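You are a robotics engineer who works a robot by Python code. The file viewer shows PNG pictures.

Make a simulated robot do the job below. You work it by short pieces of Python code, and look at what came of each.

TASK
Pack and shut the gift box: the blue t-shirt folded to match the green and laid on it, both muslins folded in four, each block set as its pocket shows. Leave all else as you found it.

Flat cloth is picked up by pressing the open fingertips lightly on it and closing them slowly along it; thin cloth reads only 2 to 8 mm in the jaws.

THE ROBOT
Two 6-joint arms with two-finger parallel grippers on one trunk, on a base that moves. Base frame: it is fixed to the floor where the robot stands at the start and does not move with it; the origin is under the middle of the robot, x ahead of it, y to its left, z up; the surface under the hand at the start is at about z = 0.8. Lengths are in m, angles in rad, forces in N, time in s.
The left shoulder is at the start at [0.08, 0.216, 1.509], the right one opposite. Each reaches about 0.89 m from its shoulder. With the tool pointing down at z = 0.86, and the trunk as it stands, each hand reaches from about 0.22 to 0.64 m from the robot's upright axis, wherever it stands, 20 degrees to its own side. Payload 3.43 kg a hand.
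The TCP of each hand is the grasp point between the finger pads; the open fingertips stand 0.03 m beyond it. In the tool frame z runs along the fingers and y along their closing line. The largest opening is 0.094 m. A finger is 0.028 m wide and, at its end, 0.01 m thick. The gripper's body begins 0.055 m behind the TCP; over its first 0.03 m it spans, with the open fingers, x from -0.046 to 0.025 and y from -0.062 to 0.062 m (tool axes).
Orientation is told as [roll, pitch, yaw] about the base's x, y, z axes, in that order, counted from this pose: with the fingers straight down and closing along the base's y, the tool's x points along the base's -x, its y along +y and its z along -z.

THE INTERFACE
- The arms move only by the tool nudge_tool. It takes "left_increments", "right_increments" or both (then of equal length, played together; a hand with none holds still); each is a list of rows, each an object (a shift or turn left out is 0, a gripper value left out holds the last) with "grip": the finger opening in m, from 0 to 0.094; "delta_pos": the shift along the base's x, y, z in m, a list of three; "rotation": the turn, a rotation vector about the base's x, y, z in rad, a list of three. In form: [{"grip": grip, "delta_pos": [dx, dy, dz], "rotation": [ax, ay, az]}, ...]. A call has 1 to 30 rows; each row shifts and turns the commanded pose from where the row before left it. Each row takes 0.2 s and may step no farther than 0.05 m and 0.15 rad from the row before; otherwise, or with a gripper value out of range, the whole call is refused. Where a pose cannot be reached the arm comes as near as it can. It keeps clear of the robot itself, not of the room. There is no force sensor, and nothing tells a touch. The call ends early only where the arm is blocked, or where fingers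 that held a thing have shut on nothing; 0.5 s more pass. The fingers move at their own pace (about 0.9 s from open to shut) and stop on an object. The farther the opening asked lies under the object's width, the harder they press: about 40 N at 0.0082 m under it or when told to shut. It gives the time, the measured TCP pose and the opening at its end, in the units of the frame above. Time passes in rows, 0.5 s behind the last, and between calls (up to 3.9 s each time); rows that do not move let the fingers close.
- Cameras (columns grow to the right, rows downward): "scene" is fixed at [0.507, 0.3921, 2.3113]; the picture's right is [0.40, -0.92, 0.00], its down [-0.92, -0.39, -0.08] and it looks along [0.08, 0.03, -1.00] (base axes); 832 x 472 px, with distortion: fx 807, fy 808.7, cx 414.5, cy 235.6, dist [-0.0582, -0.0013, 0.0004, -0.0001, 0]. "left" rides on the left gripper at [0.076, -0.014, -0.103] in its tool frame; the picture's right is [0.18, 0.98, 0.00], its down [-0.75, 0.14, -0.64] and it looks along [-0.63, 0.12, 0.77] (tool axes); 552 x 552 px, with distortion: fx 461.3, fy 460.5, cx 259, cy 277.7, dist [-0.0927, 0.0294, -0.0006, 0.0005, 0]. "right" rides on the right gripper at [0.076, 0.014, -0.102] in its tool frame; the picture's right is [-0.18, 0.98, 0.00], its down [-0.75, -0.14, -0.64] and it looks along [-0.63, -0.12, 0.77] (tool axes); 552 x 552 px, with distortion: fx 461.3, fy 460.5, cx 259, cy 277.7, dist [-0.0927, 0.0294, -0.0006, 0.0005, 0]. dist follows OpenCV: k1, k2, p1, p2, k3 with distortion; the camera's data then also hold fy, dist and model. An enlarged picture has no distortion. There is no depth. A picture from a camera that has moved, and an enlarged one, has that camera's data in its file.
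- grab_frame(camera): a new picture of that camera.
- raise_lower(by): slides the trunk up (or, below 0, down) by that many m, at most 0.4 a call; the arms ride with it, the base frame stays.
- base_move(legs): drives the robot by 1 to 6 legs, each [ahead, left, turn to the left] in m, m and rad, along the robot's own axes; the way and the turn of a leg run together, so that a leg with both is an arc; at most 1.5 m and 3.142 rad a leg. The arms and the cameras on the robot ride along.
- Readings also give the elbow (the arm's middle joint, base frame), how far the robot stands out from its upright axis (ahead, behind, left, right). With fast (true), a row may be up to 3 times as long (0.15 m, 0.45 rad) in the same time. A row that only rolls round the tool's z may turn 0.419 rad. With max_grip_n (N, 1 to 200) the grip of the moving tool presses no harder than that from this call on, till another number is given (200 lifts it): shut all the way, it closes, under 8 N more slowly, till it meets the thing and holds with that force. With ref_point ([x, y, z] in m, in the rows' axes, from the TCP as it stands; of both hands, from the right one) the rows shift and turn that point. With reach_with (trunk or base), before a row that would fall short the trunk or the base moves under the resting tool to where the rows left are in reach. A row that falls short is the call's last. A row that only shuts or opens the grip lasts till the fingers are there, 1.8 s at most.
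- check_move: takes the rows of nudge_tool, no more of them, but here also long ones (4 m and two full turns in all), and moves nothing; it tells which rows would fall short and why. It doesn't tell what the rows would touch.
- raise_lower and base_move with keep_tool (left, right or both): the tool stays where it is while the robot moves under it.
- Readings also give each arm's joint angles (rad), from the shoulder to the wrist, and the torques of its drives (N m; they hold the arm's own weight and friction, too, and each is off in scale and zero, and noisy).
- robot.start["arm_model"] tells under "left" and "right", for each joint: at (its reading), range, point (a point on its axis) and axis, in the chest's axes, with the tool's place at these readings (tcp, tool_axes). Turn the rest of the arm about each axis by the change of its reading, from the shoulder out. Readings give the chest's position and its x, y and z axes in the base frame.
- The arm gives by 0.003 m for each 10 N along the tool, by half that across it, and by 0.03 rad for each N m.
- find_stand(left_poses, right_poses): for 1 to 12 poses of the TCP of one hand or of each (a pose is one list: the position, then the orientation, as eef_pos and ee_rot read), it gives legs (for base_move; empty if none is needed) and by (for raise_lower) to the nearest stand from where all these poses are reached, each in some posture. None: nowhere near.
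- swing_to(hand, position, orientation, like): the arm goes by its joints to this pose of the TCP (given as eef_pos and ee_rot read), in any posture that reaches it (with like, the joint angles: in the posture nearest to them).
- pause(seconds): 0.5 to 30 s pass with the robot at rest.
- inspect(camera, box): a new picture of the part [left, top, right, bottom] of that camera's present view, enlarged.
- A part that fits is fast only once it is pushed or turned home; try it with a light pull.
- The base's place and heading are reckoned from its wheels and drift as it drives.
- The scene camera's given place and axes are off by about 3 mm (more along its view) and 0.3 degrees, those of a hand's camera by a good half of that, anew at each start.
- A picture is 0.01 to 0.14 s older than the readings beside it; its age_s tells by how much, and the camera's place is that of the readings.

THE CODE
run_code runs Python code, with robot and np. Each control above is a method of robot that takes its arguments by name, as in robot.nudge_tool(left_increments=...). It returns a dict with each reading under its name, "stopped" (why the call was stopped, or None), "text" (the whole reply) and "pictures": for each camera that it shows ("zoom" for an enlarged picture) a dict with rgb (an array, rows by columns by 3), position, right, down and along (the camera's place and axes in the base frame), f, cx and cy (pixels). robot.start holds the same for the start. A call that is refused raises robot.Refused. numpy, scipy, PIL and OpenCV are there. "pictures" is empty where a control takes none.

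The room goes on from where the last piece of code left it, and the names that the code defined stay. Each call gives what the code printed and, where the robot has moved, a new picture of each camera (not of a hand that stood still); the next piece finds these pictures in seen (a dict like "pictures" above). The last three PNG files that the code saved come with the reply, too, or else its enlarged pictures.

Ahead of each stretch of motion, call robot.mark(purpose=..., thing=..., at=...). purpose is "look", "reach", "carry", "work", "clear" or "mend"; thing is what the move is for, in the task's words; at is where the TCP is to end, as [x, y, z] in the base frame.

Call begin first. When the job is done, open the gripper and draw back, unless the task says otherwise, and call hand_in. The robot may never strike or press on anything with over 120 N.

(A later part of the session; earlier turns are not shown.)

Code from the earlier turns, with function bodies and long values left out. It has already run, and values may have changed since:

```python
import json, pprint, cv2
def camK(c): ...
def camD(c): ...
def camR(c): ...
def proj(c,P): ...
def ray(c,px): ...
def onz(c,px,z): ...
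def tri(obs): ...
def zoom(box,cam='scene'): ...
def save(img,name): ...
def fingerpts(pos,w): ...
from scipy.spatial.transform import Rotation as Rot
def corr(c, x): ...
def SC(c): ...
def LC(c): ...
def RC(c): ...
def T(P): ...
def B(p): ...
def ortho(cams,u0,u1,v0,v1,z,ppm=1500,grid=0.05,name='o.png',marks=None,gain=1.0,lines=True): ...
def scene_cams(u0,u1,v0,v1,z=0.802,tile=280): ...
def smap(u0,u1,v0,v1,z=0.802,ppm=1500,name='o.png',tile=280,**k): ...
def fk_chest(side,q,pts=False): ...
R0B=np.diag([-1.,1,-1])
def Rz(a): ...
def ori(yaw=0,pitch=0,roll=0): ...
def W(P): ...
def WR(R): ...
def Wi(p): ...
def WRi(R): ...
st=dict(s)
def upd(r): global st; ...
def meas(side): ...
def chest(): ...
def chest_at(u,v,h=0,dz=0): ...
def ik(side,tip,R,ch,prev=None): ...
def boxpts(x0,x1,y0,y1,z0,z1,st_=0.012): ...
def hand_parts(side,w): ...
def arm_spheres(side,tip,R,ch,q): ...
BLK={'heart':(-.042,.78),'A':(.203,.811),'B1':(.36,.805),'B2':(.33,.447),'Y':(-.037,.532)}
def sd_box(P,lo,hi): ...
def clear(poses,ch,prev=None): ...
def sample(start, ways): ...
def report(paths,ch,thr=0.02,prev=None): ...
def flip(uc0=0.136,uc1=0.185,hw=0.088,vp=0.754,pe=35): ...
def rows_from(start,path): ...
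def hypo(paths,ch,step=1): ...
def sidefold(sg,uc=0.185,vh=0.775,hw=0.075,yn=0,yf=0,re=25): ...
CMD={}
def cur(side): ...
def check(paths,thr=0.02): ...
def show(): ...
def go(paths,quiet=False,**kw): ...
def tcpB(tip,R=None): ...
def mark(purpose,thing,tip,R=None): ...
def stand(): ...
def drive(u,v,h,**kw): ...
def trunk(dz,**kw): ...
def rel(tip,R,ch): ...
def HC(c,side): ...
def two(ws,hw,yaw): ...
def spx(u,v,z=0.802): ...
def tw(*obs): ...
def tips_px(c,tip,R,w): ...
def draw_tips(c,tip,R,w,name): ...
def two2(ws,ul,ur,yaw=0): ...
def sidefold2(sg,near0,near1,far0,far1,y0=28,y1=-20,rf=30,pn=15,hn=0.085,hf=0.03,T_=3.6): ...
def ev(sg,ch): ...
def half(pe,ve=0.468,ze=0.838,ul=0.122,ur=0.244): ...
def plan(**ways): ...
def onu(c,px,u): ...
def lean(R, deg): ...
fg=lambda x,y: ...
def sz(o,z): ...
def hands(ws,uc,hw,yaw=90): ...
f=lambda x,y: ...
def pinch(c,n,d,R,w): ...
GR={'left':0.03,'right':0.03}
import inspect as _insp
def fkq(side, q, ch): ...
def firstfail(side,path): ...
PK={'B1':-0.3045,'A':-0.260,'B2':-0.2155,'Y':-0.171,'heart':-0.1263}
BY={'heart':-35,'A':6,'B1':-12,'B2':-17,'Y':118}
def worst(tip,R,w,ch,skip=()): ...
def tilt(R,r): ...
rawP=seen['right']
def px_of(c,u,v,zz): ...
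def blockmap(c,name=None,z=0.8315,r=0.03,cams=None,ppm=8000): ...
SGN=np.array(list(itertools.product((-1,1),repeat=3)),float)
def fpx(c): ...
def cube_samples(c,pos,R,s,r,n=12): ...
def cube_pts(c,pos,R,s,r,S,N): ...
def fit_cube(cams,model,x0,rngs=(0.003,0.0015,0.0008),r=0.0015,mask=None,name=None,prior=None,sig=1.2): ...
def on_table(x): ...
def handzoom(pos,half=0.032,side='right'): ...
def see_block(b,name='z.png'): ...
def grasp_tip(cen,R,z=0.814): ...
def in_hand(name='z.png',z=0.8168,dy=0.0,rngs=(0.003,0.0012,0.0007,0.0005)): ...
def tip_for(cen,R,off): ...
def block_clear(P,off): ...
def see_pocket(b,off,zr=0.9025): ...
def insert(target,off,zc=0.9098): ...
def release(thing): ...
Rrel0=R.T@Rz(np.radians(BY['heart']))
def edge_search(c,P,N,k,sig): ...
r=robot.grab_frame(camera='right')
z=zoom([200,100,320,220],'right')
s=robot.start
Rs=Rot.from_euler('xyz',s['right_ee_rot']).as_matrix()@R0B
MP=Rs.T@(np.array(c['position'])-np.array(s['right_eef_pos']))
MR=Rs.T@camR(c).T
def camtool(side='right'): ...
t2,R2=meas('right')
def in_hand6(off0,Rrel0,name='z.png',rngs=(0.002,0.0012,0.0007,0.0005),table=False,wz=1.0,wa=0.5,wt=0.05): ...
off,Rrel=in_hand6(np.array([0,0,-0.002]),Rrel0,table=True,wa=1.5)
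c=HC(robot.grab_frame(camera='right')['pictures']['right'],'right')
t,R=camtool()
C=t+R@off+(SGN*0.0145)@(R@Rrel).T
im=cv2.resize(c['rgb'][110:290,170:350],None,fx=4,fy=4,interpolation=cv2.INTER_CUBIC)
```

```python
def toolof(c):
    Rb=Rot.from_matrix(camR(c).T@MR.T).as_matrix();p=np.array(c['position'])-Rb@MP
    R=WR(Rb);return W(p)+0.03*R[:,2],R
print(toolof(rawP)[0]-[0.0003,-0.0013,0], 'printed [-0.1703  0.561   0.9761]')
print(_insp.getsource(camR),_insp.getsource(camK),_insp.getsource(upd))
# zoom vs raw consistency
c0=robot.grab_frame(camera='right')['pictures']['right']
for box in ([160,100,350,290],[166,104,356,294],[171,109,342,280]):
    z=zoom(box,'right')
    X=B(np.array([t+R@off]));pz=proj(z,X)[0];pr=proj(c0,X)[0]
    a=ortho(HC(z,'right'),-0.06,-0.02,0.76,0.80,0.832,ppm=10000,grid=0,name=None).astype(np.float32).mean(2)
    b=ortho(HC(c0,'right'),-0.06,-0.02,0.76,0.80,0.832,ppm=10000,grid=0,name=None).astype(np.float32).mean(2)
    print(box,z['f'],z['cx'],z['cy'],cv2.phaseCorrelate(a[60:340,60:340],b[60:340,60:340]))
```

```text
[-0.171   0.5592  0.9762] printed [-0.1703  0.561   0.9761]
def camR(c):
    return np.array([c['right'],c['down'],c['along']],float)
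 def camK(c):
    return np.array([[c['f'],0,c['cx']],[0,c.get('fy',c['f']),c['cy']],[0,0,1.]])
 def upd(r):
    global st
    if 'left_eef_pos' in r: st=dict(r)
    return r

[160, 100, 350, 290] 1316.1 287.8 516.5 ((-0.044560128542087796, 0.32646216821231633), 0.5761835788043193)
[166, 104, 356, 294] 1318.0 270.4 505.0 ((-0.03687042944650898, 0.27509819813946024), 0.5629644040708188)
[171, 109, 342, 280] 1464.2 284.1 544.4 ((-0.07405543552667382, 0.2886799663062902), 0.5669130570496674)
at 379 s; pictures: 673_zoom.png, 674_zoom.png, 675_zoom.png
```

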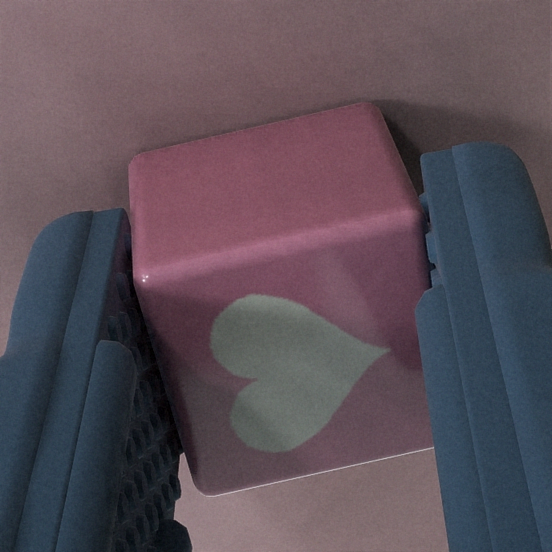

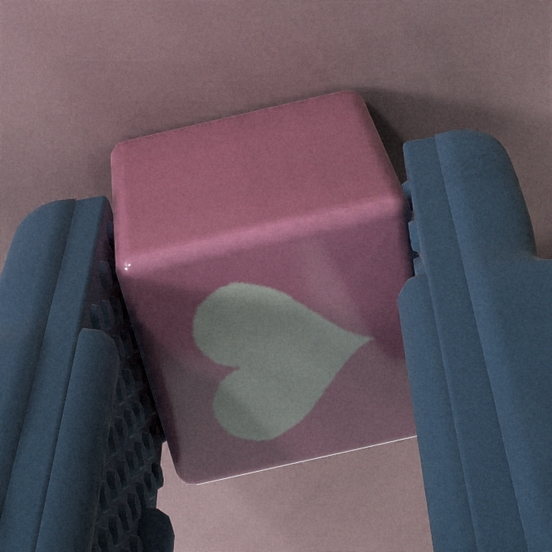

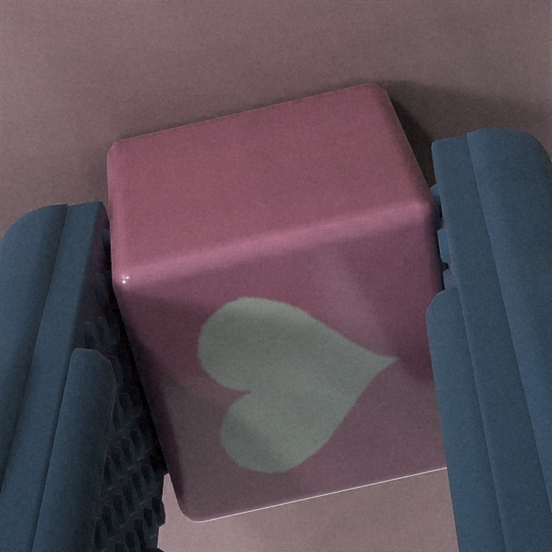

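```python
PVT=0.5414
t,R=meas('right')
Rp=Rz(np.pi/2)@Rrel.T
print(np.round(Rp[:,2],3))
hov=tip_for([PK['heart']+0.0006,PVT,0.9225],Rp,off)
CMD.clear();GR['right']=0.02
def slerp(Ra,Rb,f): return Rot.from_rotvec(Rot.from_matrix(Rb@Ra.T).as_rotvec()*f).as_matrix()@Ra
waysR=[(0.7,t-0.045*R[:,2],R),(1.7,[-0.022,0.742,0.920],tilt(ori(-20,2),-7)),(2.9,[-0.040,0.655,0.958],tilt(ori(24,3),-4)),(4.1,[-0.098,0.570,0.966],tilt(ori(68,2),-4)),(4.9,hov+[0.0,0.003,0.030],slerp(ori(80),Rp,0.8)),(5.7,hov,Rp),(5.9,)]
P=plan(right=waysR)
print(block_clear(P,off))
BLK.pop('heart',None)
if check(P):
    mark('carry','heart block',tip_for([PK['heart'],PVT,0.910],Rp,off),Rp)
    go(P)
```

```text
[ 0.021 -0.102 -0.995]
0.0081
({'l:ik': (0.087, 0), 'r:ik': (0.071, 23), 'r:boxR': (0.01, 28), 'r:boxB': (0.013, 0), 'r:shelf': (0.015, 30), 'r:lid1': (0.015, 1), 'r:tipz': (0.02, 0)}, {'left': 0.0, 'right': 0.11})
right max step 0.018 0.139; every row is in reach
STOPPED time_s: 381.0
left_eef_pos: [0.0731, 0.5854, 1.0284]
left_ee_rot: [0.15, -0.124, -0.168]
left_width: 0.0295
left_joint angles: [1.052, -0.169, 0.0, 2.194, 0.182, -1.922, -1.855]
left_joint torques: [0.17, 5.5, -0.05, 6.69, 0.23, 0.18, -0.01]
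left_elbow: [0.1, 0.262, 1.124]
right_eef_pos: [0.669, 0.2799, 0.957]
right_ee_rot: [0.127, -0.049, 0.105]
right_width: 0.0194
right_joint angles: [-0.087, 0.138, 0.0, 1.635, 0.066, -1.651, 0.702]
right_joint torques: [0.71, 14.76, 0.14, 11.09, 0.4, -0.05, 0.09]
right_elbow: [0.438, 0.023, 1.133]
right joints allow a turn about the tool's z of: [2.269, -3.665]
trunk travel left (down, up): [-0.819, 0.021]
robot x, y, heading: [0.1768, 0.07, 0.717]
stands out: [0.55, 0.38, 0.53, 0.37]
chest position: [0.1787, 0.0728, 1.4872]
chest axes: [[0.7553, 0.6554, -0.002], [-0.6554, 0.7553, -0.0001], [0.0015, 0.0014, 1.0]]
stopped in row 11 (right hand): the held thing left the tool; the commanded pose is now the measured one
left tip [-0.5225  0.2897  0.999 ] w 0.0295  tq [0.17, 5.5, -0.05, 6.69, 0.23, 0.18, -0.01]
right tip [-0.0227  0.7309  0.9273] w 0.0194  err mm [103.  190.    7.4] rot 1.830 tq [0.71, 14.76, 0.14, 11.09, 0.4, -0.05, 0.09]
t 381.0 stopped stopped in row 11 (right hand): the held thing left the tool; the commanded pose is now the measured one
at 381 s; pictures: scene, right
```

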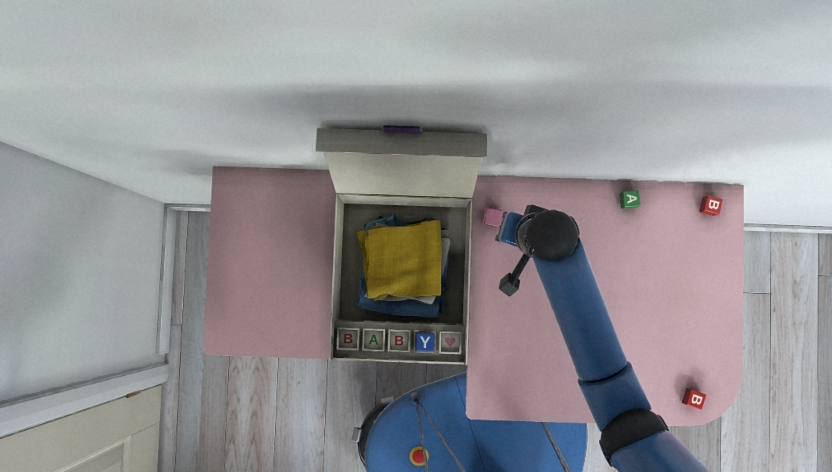

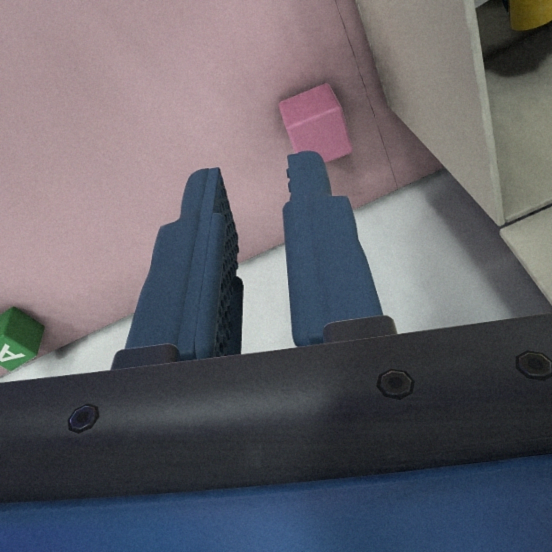

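```python
z=zoom([270,70,370,170],'right');save(np.clip(z['rgb']*1.3,0,255).astype(np.uint8),'z.png')
z2=zoom([463,198,523,233],'scene');save(np.clip(z2['rgb']*1.3,0,255).astype(np.uint8),'z2.png')
cs=SC(z2);ch_=HC(z,'right')
p=T(onz(SC(seen['scene']),(493,216),0.825));print(p)
x,e,fr,im=fit_cube([cs],on_table,[p[0],p[1],-5,0.030],rngs=(0.004,0.002,0.001,0.0008),name='o.png');print(x,e,fr)
```

```text
[-0.0519  0.7694  0.825 ]
[-0.0484  0.7697  7.3517  0.0275] 0.02313991505520894 0.9375
at 381 s; pictures: z.png, z2.png, o.png
```

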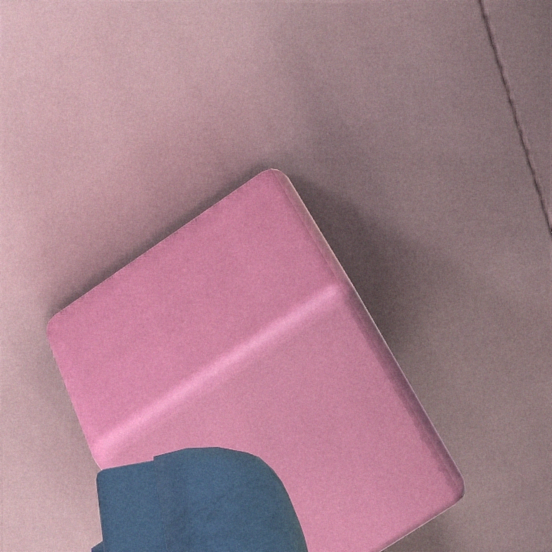

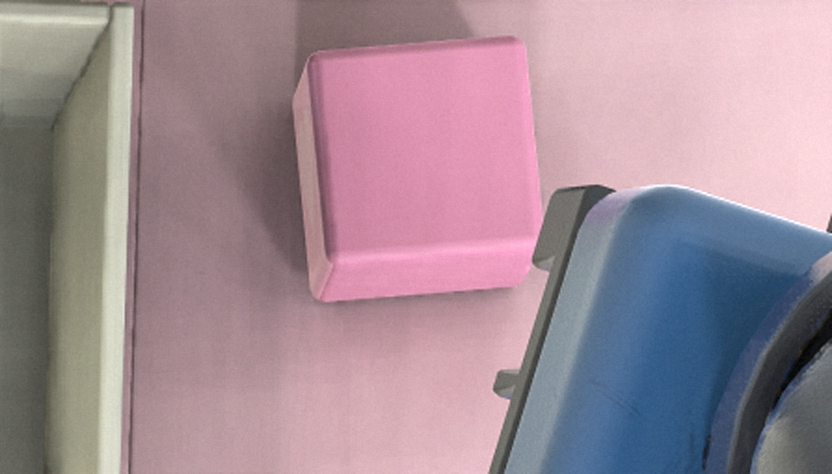

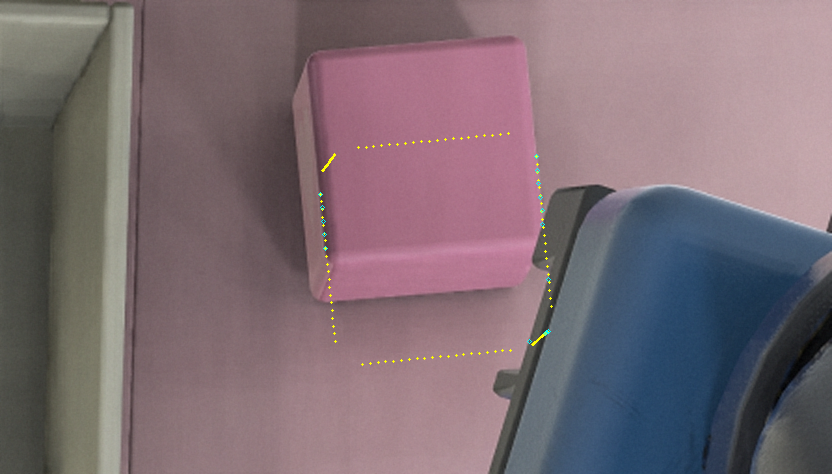

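```python
r=robot.grab_frame(camera='right');print(r['text'][:300]);c=r['pictures']['right'];save(c['rgb'],'r.png')
z2=zoom([463,193,523,228],'scene');cs=SC(z2)
p=T(onz(cs,(425,215),0.8318));print(p)
x,e,fr,im=fit_cube([cs],lambda x:on_table([*x,0.03]),[p[0],p[1],3],rngs=(0.004,0.002,0.001,0.0008),name='o.png');print(x,e,fr)
z3=zoom([476,196,512,226],'scene');a=z3['rgb'].astype(float);save(np.clip((a-60)*2.2,0,255).astype(np.uint8),'z2.png')
```

```text
taken
[-0.0516  0.7819  0.8318]
[-0.0512  0.7794  6.9719] 0.04206436226115281 0.8666666666666667
at 381 s; pictures: r.png, o.png, z2.png
```

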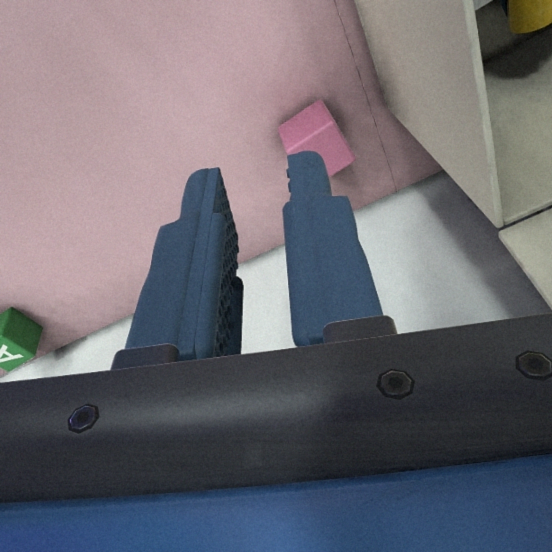

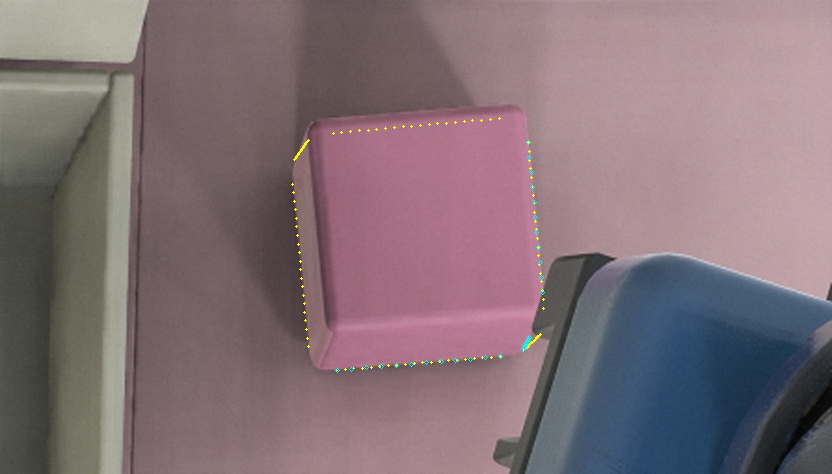

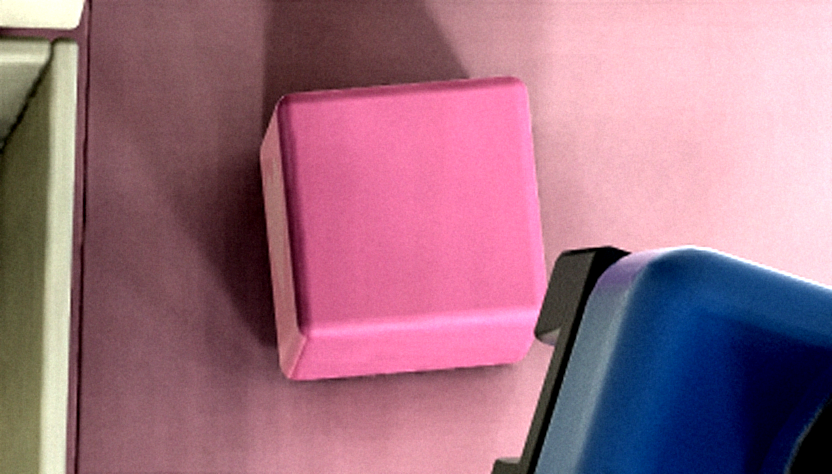

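```python
upd(robot.pause(seconds=1.0))
c=robot.grab_frame(camera='right')['pictures']['right'];save(c['rgb'],'r.png')
z2=zoom([463,193,523,228],'scene');cs=SC(z2)
x,e,fr,im=fit_cube([cs],lambda x:on_table([*x,0.03]),[-0.0512,0.7805,6],rngs=(0.004,0.002,0.001,0.0008),name='o.png');print(x,e,fr)
```

```text
[-0.0509  0.7805  8.9488] 0.02617336502176424 0.868421052631579
at 382 s; pictures: scene, r.png, o.png
```

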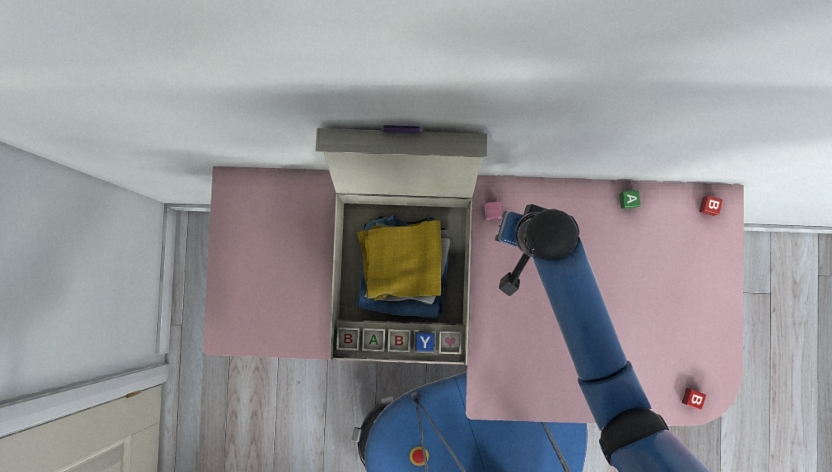

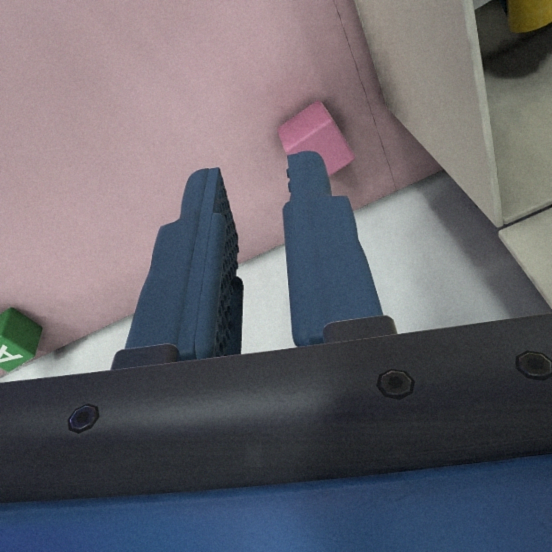

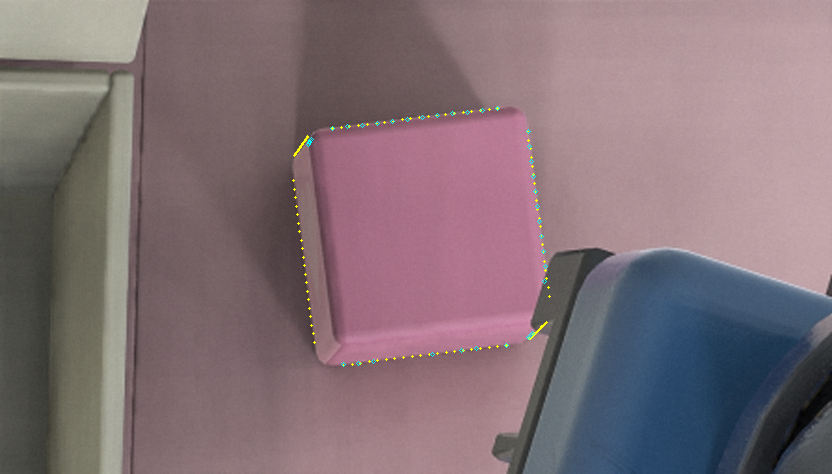

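```python
def face_img(cams,pos,Rb,n,up,N=240,s=0.03):
    n=Rb@np.array(n,float);up=Rb@np.array(up,float);rt=np.cross(up,n)
    a,b=np.meshgrid(np.linspace(-.55,.55,N),np.linspace(.55,-.55,N))
    P=pos+n*s/2+a.reshape(-1,1)*s*rt+b.reshape(-1,1)*s*up;acc=0
    for c in cams:
        px=proj(c,B(P)).astype(np.float32).reshape(N,N,2)
        acc=acc+cv2.remap(np.ascontiguousarray(c['rgb']),px[...,0],px[...,1],cv2.INTER_LINEAR).astype(float)
    return acc/len(cams)
HB=np.array([-0.0509,0.7805,0.8168]);HR=Rz(np.radians(8.95))
cams=[SC(zoom([476+i,198,512+i,224],'scene')) for i in range(-2,3)]
f=[face_img(cams,HB,HR,n,(0,0,1)) for n in((-1,0,0),(0,-1,0))]
f=[np.clip((i-i[60:180,60:180].mean((0,1)))*6+128,0,255).astype(np.uint8) for i in f]+[np.clip(i*1.4,0,255).astype(np.uint8) for i in f]
save(np.hstack(f),'z.png')
# anything seen by the left hand camera?
cl=HC(robot.grab_frame(camera='left')['pictures']['left'],'left');print(proj(cl,B(np.array([HB]))))
```

```text
[[ 67.2509 450.5421]]
at 382 s; pictures: z.png
```

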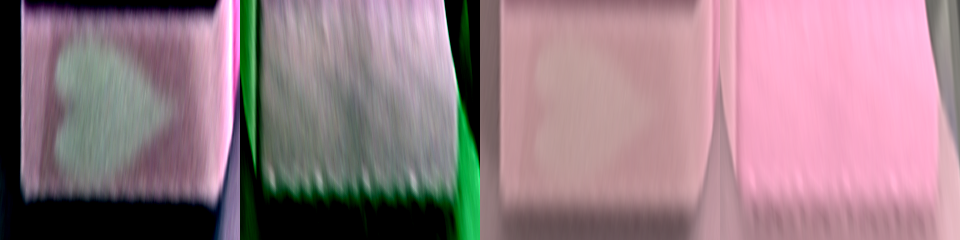

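```python
BLK['heart']=(-0.0509,0.7805);BY['heart']=98.95
ch=chest()
for l in (-8,-12,-16,-20):
    R=lean(ori(99),l);g=grasp_tip([*BLK['heart'],0.8168],R,0.812)
    o,q=clear({'right':(g,R,0.048)},ch);print(l,{k:round(v,3) for k,v in o.items() if v<0.03 or k.endswith('ik')})
for X in ([0.12,0.63],[0.13,0.60],[0.14,0.66]):
  for l in (50,-12,-40,0):
    R=lean(ori(92),l);g=np.array([*X,0.8168])+0.002*R[:,2]
    o,q=clear({'right':(g,R,0.048)},ch);print(X,l,{k:round(float(v),3) for k,v in o.items() if v<0.04 or k.endswith('ik')},np.round(q['right'],2))
```

```text
-8 {'r:ik': np.float64(0.605), 'r:wall': 0.012, 'r:boxR': 0.008, 'r:boxB': 0.008, 'r:lid1': 0.008, 'r:lid2': 0.03, 'r:tipz': 0.008, 'r:heart': 0.005}
-12 {'r:ik': np.float64(0.612), 'r:wall': 0.011, 'r:boxR': 0.015, 'r:boxB': 0.015, 'r:lid1': 0.016, 'r:tipz': 0.007, 'r:heart': 0.005}
-16 {'r:ik': np.float64(0.608), 'r:wall': 0.009, 'r:boxR': 0.021, 'r:boxB': 0.021, 'r:lid1': 0.022, 'r:tipz': 0.006, 'r:heart': 0.005}
-20 {'r:ik': np.float64(0.592), 'r:wall': 0.008, 'r:boxR': 0.028, 'r:boxB': 0.028, 'r:lid1': 0.029, 'r:tipz': 0.005, 'r:heart': 0.005}
[0.12, 0.63] 50 {'r:ik': 0.284, 'r:tableR': 0.035, 'r:boxR': 0.009, 'r:tipz': 0.003} [-0.34  0.15  0.    0.99 -0.66 -1.72 -0.82]
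[0.12, 0.63] -12 {'r:ik': 0.561, 'r:tipz': 0.01} [ 0.33 -0.16  0.    1.6   0.21 -1.45 -1.62]
[0.12, 0.63] -40 {'r:ik': 0.443, 'r:tableR': 0.04, 'r:tipz': 0.004} [ 0.67 -0.06  0.    1.34  0.65 -1.56 -2.03]
[0.12, 0.63] 0 {'r:ik': 0.552, 'r:tipz': 0.013} [ 0.16 -0.16  0.    1.61  0.   -1.45 -1.43]
[0.13, 0.6] 50 {'r:ik': 0.246, 'r:tableR': 0.035, 'r:boxR': 0.017, 'r:shelf': 0.037, 'r:tipz': 0.003} [-0.38  0.05  0.    1.11 -0.65 -1.76 -0.81]
[0.13, 0.6] -12 {'r:ik': 0.563, 'r:tipz': 0.01} [ 0.37 -0.24  0.    1.67  0.21 -1.44 -1.66]
[0.13, 0.6] -40 {'r:ik': 0.405, 'r:tableR': 0.04, 'r:tipz': 0.004} [ 0.73 -0.13  0.    1.41  0.63 -1.6  -2.08]
[0.13, 0.6] 0 {'r:ik': 0.562, 'r:tipz': 0.013} [ 0.18 -0.24  0.    1.69  0.   -1.44 -1.44]
[0.14, 0.66] 50 {'r:ik': 0.348, 'r:tableR': 0.035, 'r:boxR': 0.024, 'r:tipz': 0.003} [-0.25  0.19  0.    0.93 -0.71 -1.66 -0.87]
[0.14, 0.66] -12 {'r:ik': 0.546, 'r:tipz': 0.01} [ 0.39 -0.08  0.    1.52  0.21 -1.46 -1.68]
[0.14, 0.66] -40 {'r:ik': 0.436, 'r:tableR': 0.04, 'r:tipz': 0.004} [ 0.69  0.04  0.    1.23  0.64 -1.57 -2.06]
[0.14, 0.66] 0 {'r:ik': 0.551, 'r:tipz': 0.013} [ 0.24 -0.08  0.    1.54  0.   -1.46 -1.51]
at 382 s; pictures: none, as the robot has not moved
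```

```python
CMD.clear();GR['right']=0.02
R1=lean(ori(99),-11);g1=grasp_tip([*BLK['heart'],0.8168],R1,0.812);hov=g1-0.048*R1[:,2]
waysR=[(1.2,[-0.008,0.735,0.920],lean(ori(25),-6),0.04),(2.4,[-0.015,0.758,0.900],lean(ori(70),-10),0.048),(3.6,hov,R1,0.048)]
P=plan(right=waysR)
if check(P):
    mark('mend','heart block',g1,R1)
    go(P)
    x,y=see_block('heart')
```

```text
({'l:ik': (0.086, 0), 'r:wall': (0.01, 17), 'r:lid1': (0.019, 17)}, {'left': 0.0, 'right': 0.16})
right max step 0.011 0.144; every row is in reach
left tip [-0.5227  0.2902  0.9989] w 0.0295  tq [0.13, 5.55, -0.04, 6.59, 0.2, 0.14, 0.0]
right tip [-0.0427  0.7807  0.8588] w 0.0486  err mm [ 0.1 -1.1 -0.4] rot 0.002 tq [-0.44, 19.86, 0.27, 11.04, 0.3, -0.05, 0.05]
t 386.3 stopped None
heart free z [-0.0499  0.7815 99.6073  0.8171] 0.061 0.98
heart fixed z [-0.0501  0.7815 99.6759] 0.076 0.98 scene [-0.0509  0.7805] 99.0
at 386 s; pictures: scene, right, z.png
```

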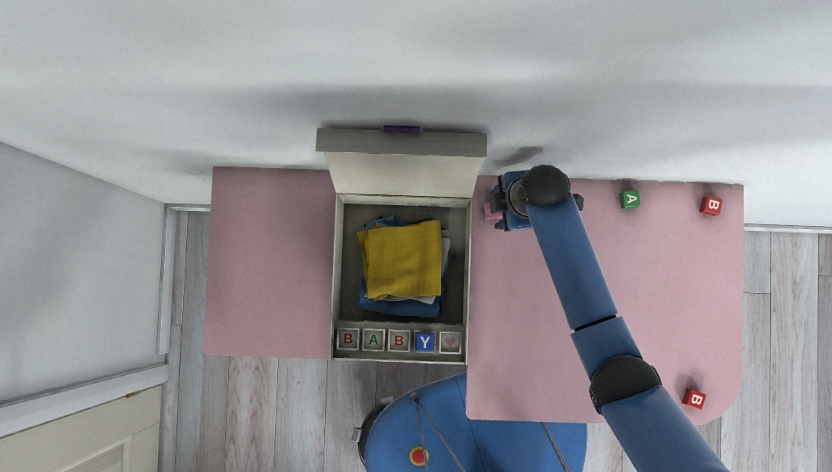

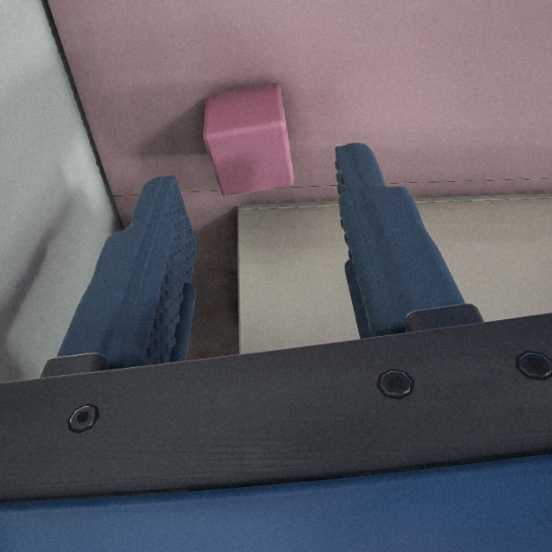

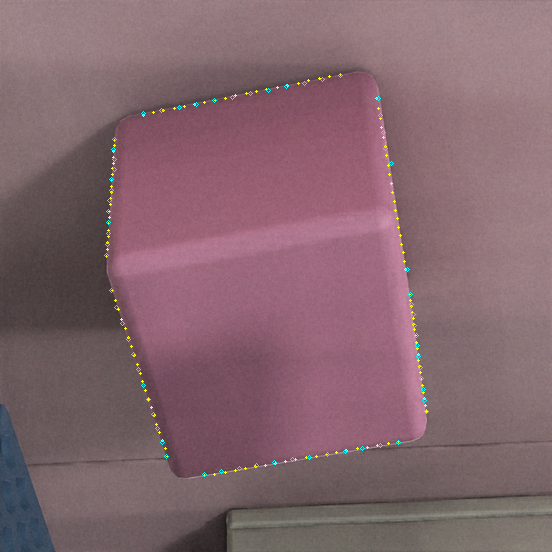

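```python
c=HC(seen['right'],'right');print('wall',[np.round(T(onz(c,p,0.802)),4) for p in ((60,60),(97,160))],'box',np.round(T(onz(c,(300,206),0.802)),4))
def bias():
    return meas('right')[0]-camtool()[0]
bs=bias();print('bias',bs)
cen=np.array([-0.0501,0.7815,0.8168])+bs
R1=lean(ori(99.6),-11);g1=grasp_tip(cen-0.0004*R1[:,1],R1,0.812)
CMD.clear();GR['right']=0.048
P=plan(right=[(0.6,g1-0.018*R1[:,2],R1,0.046),(1.2,g1,R1,0.044),(1.4,),(2.2,None,None,0.018),(2.6,)])
if check(P):
    go(P,max_grip_n=40)
```

```text
wall [array([-0.0199,  0.8522,  0.802 ]), array([-0.0666,  0.8511,  0.802 ])] box [-0.1005  0.7577  0.802 ]
bias [ 0.0008  0.0019 -0.0006]
({'l:ik': (0.086, 0), 'r:wall': (0.007, 2), 'r:boxR': (0.015, 5), 'r:boxB': (0.015, 5), 'r:lid1': (0.015, 2), 'r:tipz': (0.007, 5), 'r:heart': (-0.012, 10)}, {'left': 0.0, 'right': 0.07})
right max step 0.012 0.004; every row is in reach
left tip [-0.5226  0.2901  0.9989] w 0.0295  tq [0.17, 5.43, -0.05, 6.67, 0.2, 0.15, 0.01]
right tip [-0.0504  0.7842  0.8119] w 0.0288  err mm [-0.3  0.6 -0.1] rot 0.004 tq [0.32, 20.3, 0.19, 10.07, 0.33, -0.19, 0.17]
t 389.6 stopped None
at 390 s; pictures: scene, right
```

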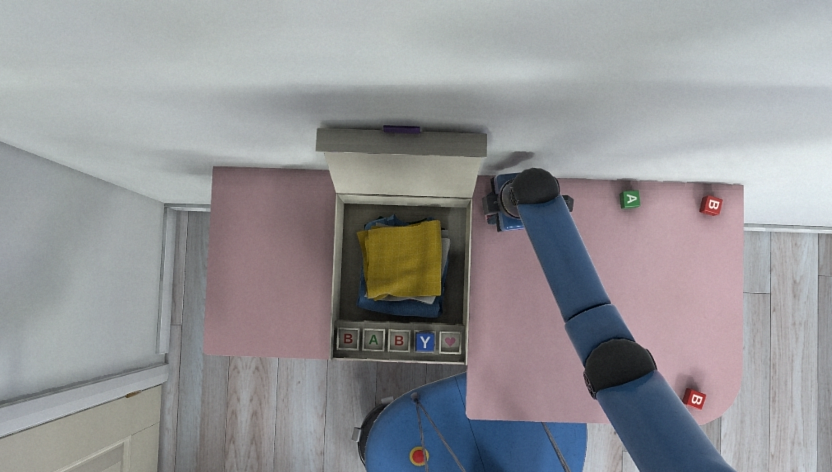

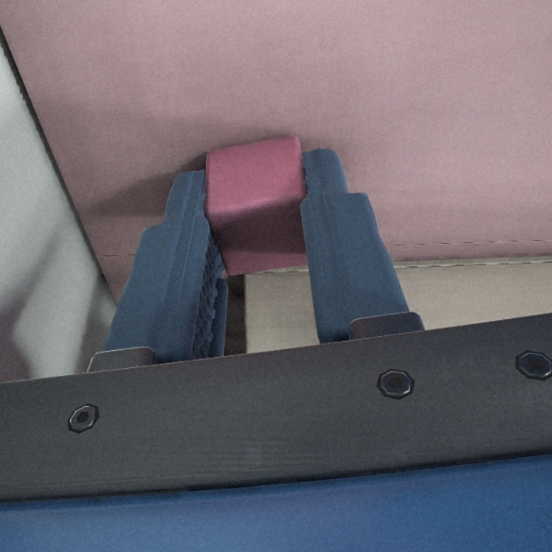

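```python
t,R=meas('right');CMD.clear();GR['right']=0.018
offh=R.T@(np.array([t[0],t[1],t[2]])+R[:,2]*(0.8168-t[2])/R[2,2]-t)
X=np.array([0.15,0.66,0.8168])
Ra=Rz(np.radians(90-99.6))@R
ta=X-Ra@offh
ways=[(0.6,t+[0.008,-0.003,0.028],R),(1.5,[0.060,0.720,0.850],slerp(R,Ra,0.5)),(2.3,ta+[-0.006,0.004,0.018],Ra),(2.9,ta+[0,0,0.0003],Ra),(3.2,)]
P=plan(right=ways);BLK.pop('heart',None)
if check(P):
    mark('mend','heart block',ta,Ra)
    go(P,quiet=True)
    GR['right']=0.029;CMD['right']=(CMD['right'][0],CMD['right'][1],0.029)
    ways=[(0.6,None,None,0.047),(0.8,)]
    for tt,l in ((1.4,4),(2.0,22),(2.6,39),(3.2,50)):
        Rl=lean(ori(90),l);ways.append((tt,X+0.0028*Rl[:,2]+[0,0,0.0005],Rl,0.047))
    P=plan(right=ways)
    if check(P):
        mark('mend','heart block',ways[-1][1],ways[-1][2])
        go(P)
```

```text
({'l:ik': (0.086, 0), 'r:wall': (0.008, 0), 'r:boxR': (0.017, 0), 'r:boxB': (0.017, 0), 'r:lid1': (0.015, 0), 'r:tipz': (0.008, 14)}, {'left': 0.0, 'right': 0.12})
right max step 0.033 0.027; every row is in reach
({'l:ik': (0.086, 0), 'r:tipz': (0.003, 15)}, {'left': 0.0, 'right': 0.11})
right max step 0.003 0.109; every row is in reach
left tip [-0.5227  0.2901  0.9989] w 0.0295  tq [0.27, 5.49, -0.03, 6.57, 0.22, 0.13, 0.0]
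right tip [0.1525 0.6597 0.8162] w 0.0468  err mm [ 0.3 -0.3  0.7] rot 0.006 tq [0.21, 13.11, -1.01, 8.34, -0.69, -0.83, 0.09]
t 397.3 stopped None
at 397 s; pictures: scene, right
```

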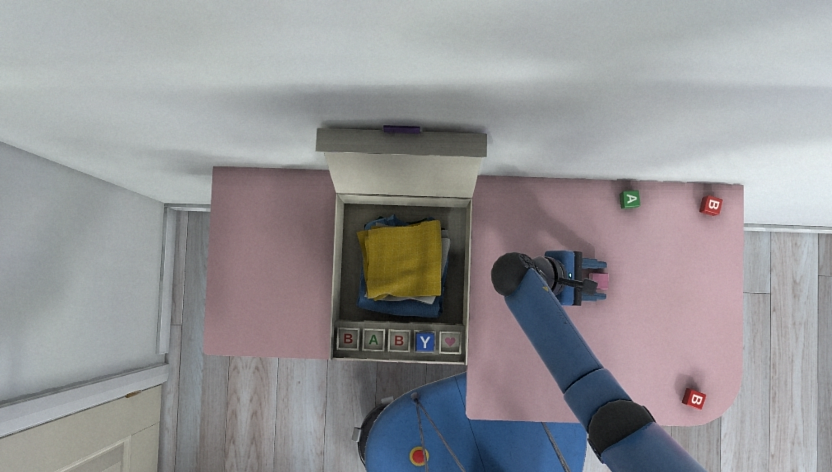

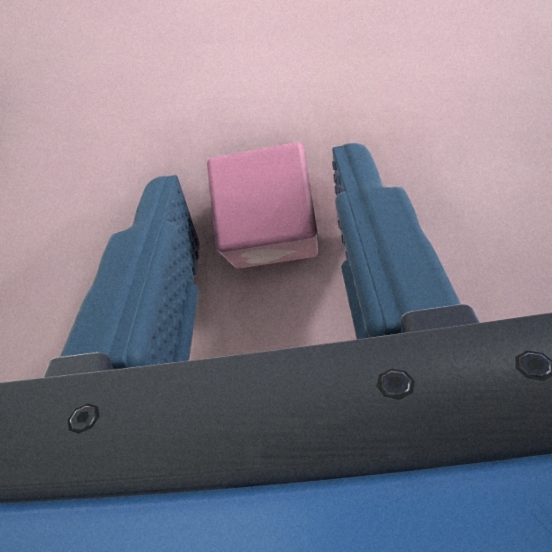

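```python
BLK['heart']=(0.15,0.66);BY['heart']=90
x,y=see_block('heart')
t,R=camtool();print(np.round(R.T@(np.array([y[0],y[1],0.8168])-t)*1000,2),np.round(t,4),np.round(R[:,1],3))
```

```text
heart free z [ 0.1477  0.6565 90.3972  0.8168] 0.033 0.9
heart fixed z [ 0.1477  0.6565 90.4041] 0.033 0.9 scene [0.15 0.66] 90
[-2.57  1.24 -4.45] [0.1527 0.6577 0.8159] [-0.    -1.     0.007]
at 397 s; pictures: z.png
```

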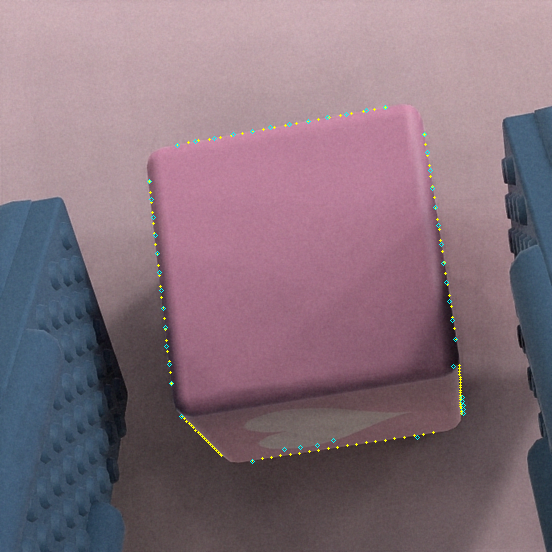

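```python
t,R=meas('right');CMD.clear();GR['right']=0.047
bs=bias();cen=np.array([0.1477,0.6565,0.8168])+bs
t1=t+[-0.002,-0.0008,0]
P=plan(right=[(0.4,t1,R,0.044),(1.2,None,None,0.018),(1.6,)])
mark('mend','heart block',t1,R)
go(P)
t,R=meas('right');offh=R.T@(cen-t);print(np.round(offh*1000,2),st['right_width'])
if 0.027<st['right_width']<0.0297:
    CMD.clear();GR['right']=0.018
    ways=[]
    for tt,a,dz in ((0.5,4,0.012),(1.1,24,0.020),(1.7,47,0.022),(2.3,70,0.019),(2.9,88,0.009),(3.5,90,0.0003)):
        Rl=Rot.from_rotvec([0,np.radians(a),0]).as_matrix()@R
        ways.append((tt,cen+[0,0,dz]-Rl@offh,Rl))
    ways.append((3.7,))
    P=plan(right=ways);print(np.round(Rl[:,2],3));BLK.pop('heart',None)
    if check(P):
        mark('mend','heart block',ways[-2][1],Rl)
        go(P)
```

```text
left tip [-0.5226  0.29    0.9989] w 0.0295  tq [0.18, 5.45, -0.01, 6.69, 0.21, 0.12, 0.0]
right tip [0.1501 0.6591 0.8158] w 0.0288  err mm [-0.4  0.2 -0.4] rot 0.005 tq [-0.57, 13.18, -0.64, 7.94, -0.4, -0.55, 0.02]
t 399.2 stopped None
[-0.66  0.6  -2.86] 0.0288
[-0.642 -0.005 -0.766]
({'l:ik': (0.086, 0), 'r:tipz': (0.004, 17)}, {'left': 0.0, 'right': 0.14})
right max step 0.006 0.143; every row is in reach
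left tip [-0.5224  0.2902  0.999 ] w 0.0295  tq [0.13, 5.39, -0.06, 6.59, 0.19, 0.14, 0.0]
right tip [0.147  0.659  0.8148] w 0.0288  err mm [ 0.9 -0.1 -0. ] rot 0.005 tq [-0.38, 10.37, 0.3, 9.92, 0.91, -0.41, 0.18]
t 402.9 stopped None
at 403 s; pictures: scene, right
```

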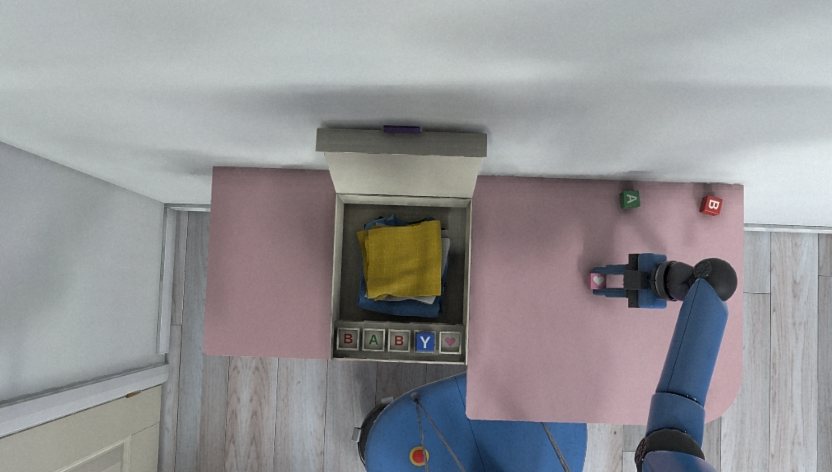

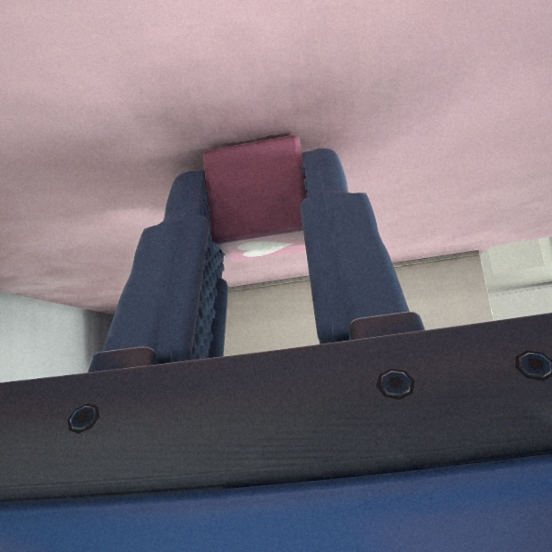

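```python
t,R=meas('right');CMD.clear();GR['right']=0.029
cen=t+R@offh;cen[2]=0.8168
ways=[(0.6,None,None,0.046),(0.8,)]
for tt,l in ((1.4,-28),(2.0,-13),(2.6,-1)):
    Rl=lean(ori(90),l);ways.append((tt,cen+0.0033*Rl[:,2],Rl,0.046))
P=plan(right=ways)
if check(P):
    mark('mend','heart block',ways[-1][1],Rl)
    go(P)
    BLK['heart']=tuple(cen[:2]-bias()[:2]);x,y=see_block('heart')
    t,R=camtool();print(np.round(R.T@(np.array([y[0],y[1],0.8168])-t)*1000,2),np.round(t,4),np.round(R[:,1],3))
```

```text
({'l:ik': (0.086, 0), 'r:tipz': (0.004, 2)}, {'left': 0.0, 'right': 0.09})
right max step 0.003 0.092; every row is in reach
left tip [-0.5227  0.29    0.9988] w 0.0295  tq [0.22, 5.45, -0.03, 6.65, 0.23, 0.15, -0.01]
right tip [0.1481 0.6584 0.8142] w 0.0457  err mm [-0.1 -0.   0.7] rot 0.014 tq [-0.61, 8.13, -0.53, 9.98, 0.07, -0.19, 0.12]
t 406.5 stopped None
heart free z [ 0.1451  0.6566 90.661   0.8168] 0.06 0.93
heart fixed z [ 0.1451  0.6566 90.6573] 0.059 0.93 scene [0.1475 0.6567] 90
[-2.31 -0.01 -2.38] [0.1473 0.6566 0.8144] [ 0.002 -1.    -0.01 ]
at 406 s; pictures: scene, right, z.png
```

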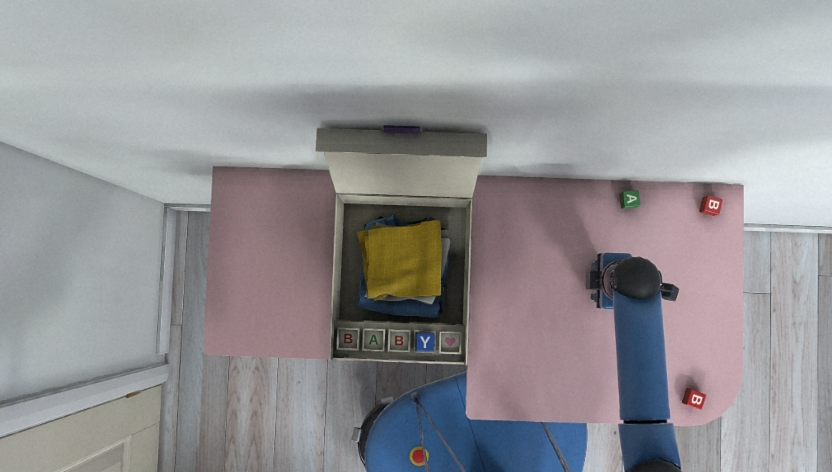

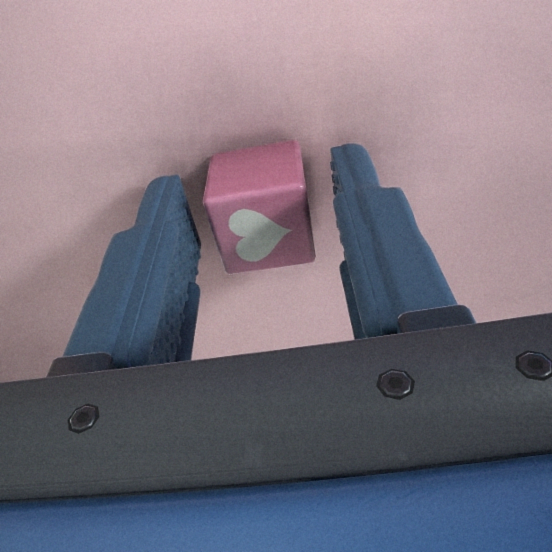

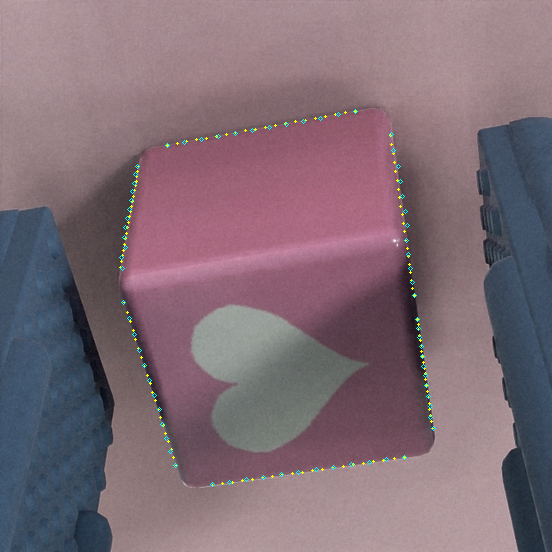

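```python
t,R=meas('right');CMD.clear();GR['right']=0.046
R2=lean(ori(90.6),-1);t1=t+[-0.0022,0.0003,-0.0007]
P=plan(right=[(0.4,t1,R2,0.043),(1.2,None,None,0.018),(1.6,)])
go(P)
def seat(cen_guess,yaw):
    t,R=camtool()
    off0=R.T@(np.array(cen_guess)-t);off0[1]=0.0003
    return in_hand6(off0,R.T@Rz(np.radians(yaw)),table=True,wa=3,wt=3,rngs=(0.0015,0.001,0.0006,0.0005))
off,Rrel=seat([0.1451,0.6566,0.8168],90.6)
```

```text
left tip [-0.5226  0.2901  0.9989] w 0.0295  tq [0.12, 5.48, -0.03, 6.64, 0.21, 0.17, 0.0]
right tip [0.1461 0.6583 0.8125] w 0.0288  err mm [ 0.2 -0.3 -1. ] rot 0.006 tq [0.45, 8.24, -0.14, 11.03, 0.12, -0.19, 0.08]
t 409.1 stopped None
change mm/deg [ 0.71  0.31 -0.56  0.02 -2.33 -0.66] 0.096 0.92 in tool mm [ 0.27  0.61 -4.79] up [0.041 0.    0.999] centre [0.1458 0.656  0.8173]
at 409 s; pictures: scene, right, z.png
```

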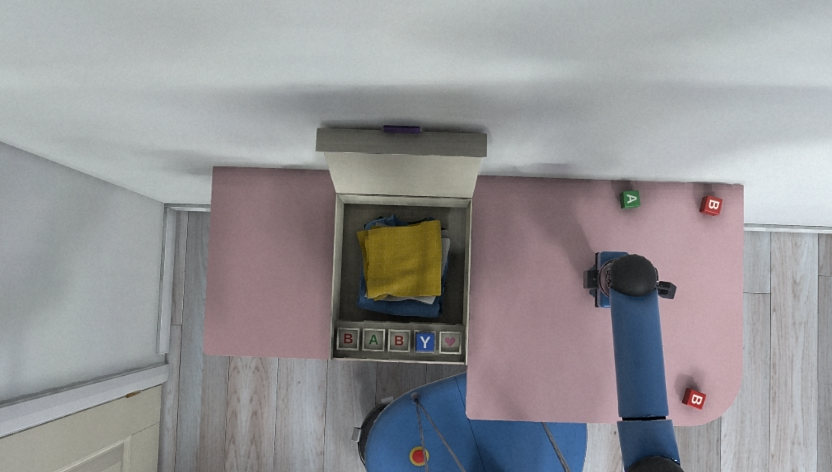

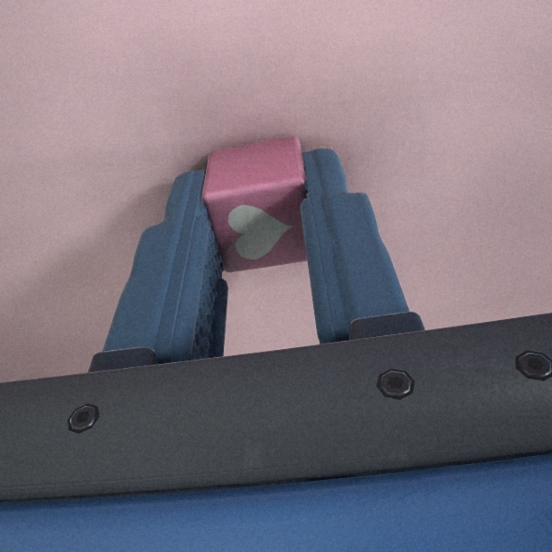

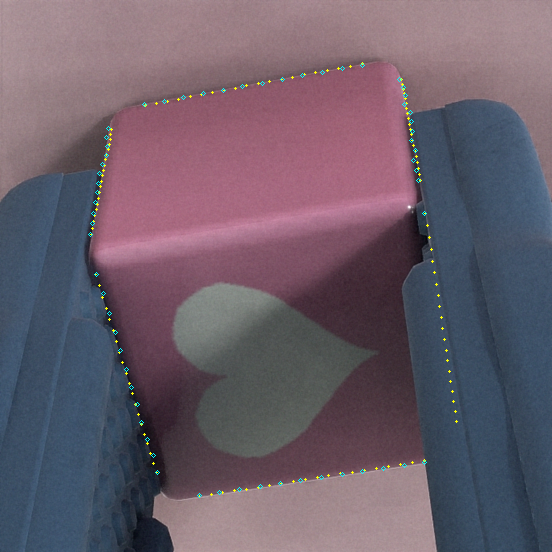

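```python
def seat(cen_guess,yaw,name='z.png'):
    t,R=camtool()
    o=R.T@(np.array(cen_guess)-t);o[1]=0.0004;cen=t+R@o
    c=handzoom(cen,0.028);Rb0=Rz(np.radians(yaw))
    m=lambda x:(np.array([x[0],x[1],0.8168]),Rz(np.radians(x[2])),0.030)
    def mask(c,P,S):
        w=(R.T@Rb0@S.T).T
        return ~((S[:,2]>0.999)&(np.abs(S[:,0])>0.999))
    y,e,fr,im=fit_cube([c],m,[cen[0],cen[1],yaw],rngs=(0.0015,0.001,0.0006,0.0005),name=name,mask=mask,r=0.0018)
    pos,Rb,_=m(y);print('block',np.round(y,4),round(e,3),round(fr,2),'in tool mm',np.round(R.T@(pos-t)*1000,2),'tool yaw',round(np.degrees(np.arctan2(-R[1,1],-R[0,1])),2))
    return R.T@(pos-t),R.T@Rb
off,Rrel=seat([0.1455,0.6562,0.8168],90.3)
t,R=meas('right')
Rp=Rz(np.pi/2)@Rrel.T;print(np.round(Rp,3))
hov=tip_for([PK['heart']+0.0006,PVT,0.9225],Rp,off)
CMD.clear();GR['right']=0.018
waysR=[(0.6,t+[-0.004,-0.003,0.040],R),(1.4,[0.050,0.610,0.925],R),(2.2,[-0.060,0.562,0.962],Rp),(2.9,hov+[-0.002,0.001,0.032],Rp),(3.7,hov,Rp),(3.9,)]
P=plan(right=waysR)
print(block_clear(P,off));BLK.pop('heart',None)
if check(P) and abs(off[1])<0.002:
    mark('carry','heart block',tip_for([PK['heart'],PVT,0.910],Rp,off),Rp)
    go(P)
```

```text
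block [ 0.1454  0.6566 90.3985] 0.074 0.83 in tool mm [-0.18  0.03 -4.23] tool yaw 90.55
[[ 1.     0.003 -0.017]
 [ 0.003 -1.    -0.007]
 [-0.017  0.007 -1.   ]]
0.0087
({'l:ik': (0.086, 0), 'r:ik': (0.094, 10), 'r:boxR': (0.009, 18), 'r:shelf': (0.016, 18), 'r:tipz': (0.02, 0)}, {'left': 0.0, 'right': 0.11})
right max step 0.037 0.003; every row is in reach
left tip [-0.5226  0.2901  0.9989] w 0.0295  tq [0.15, 5.57, -0.03, 6.62, 0.21, 0.16, 0.0]
right tip [-0.1257  0.5422  0.9184] w 0.0288  err mm [-0.1  0.8  0.1] rot 0.005 tq [0.14, 10.69, 0.11, 10.99, 0.17, -0.09, 0.05]
t 413.4 stopped None
at 413 s; pictures: scene, right, z.png
```

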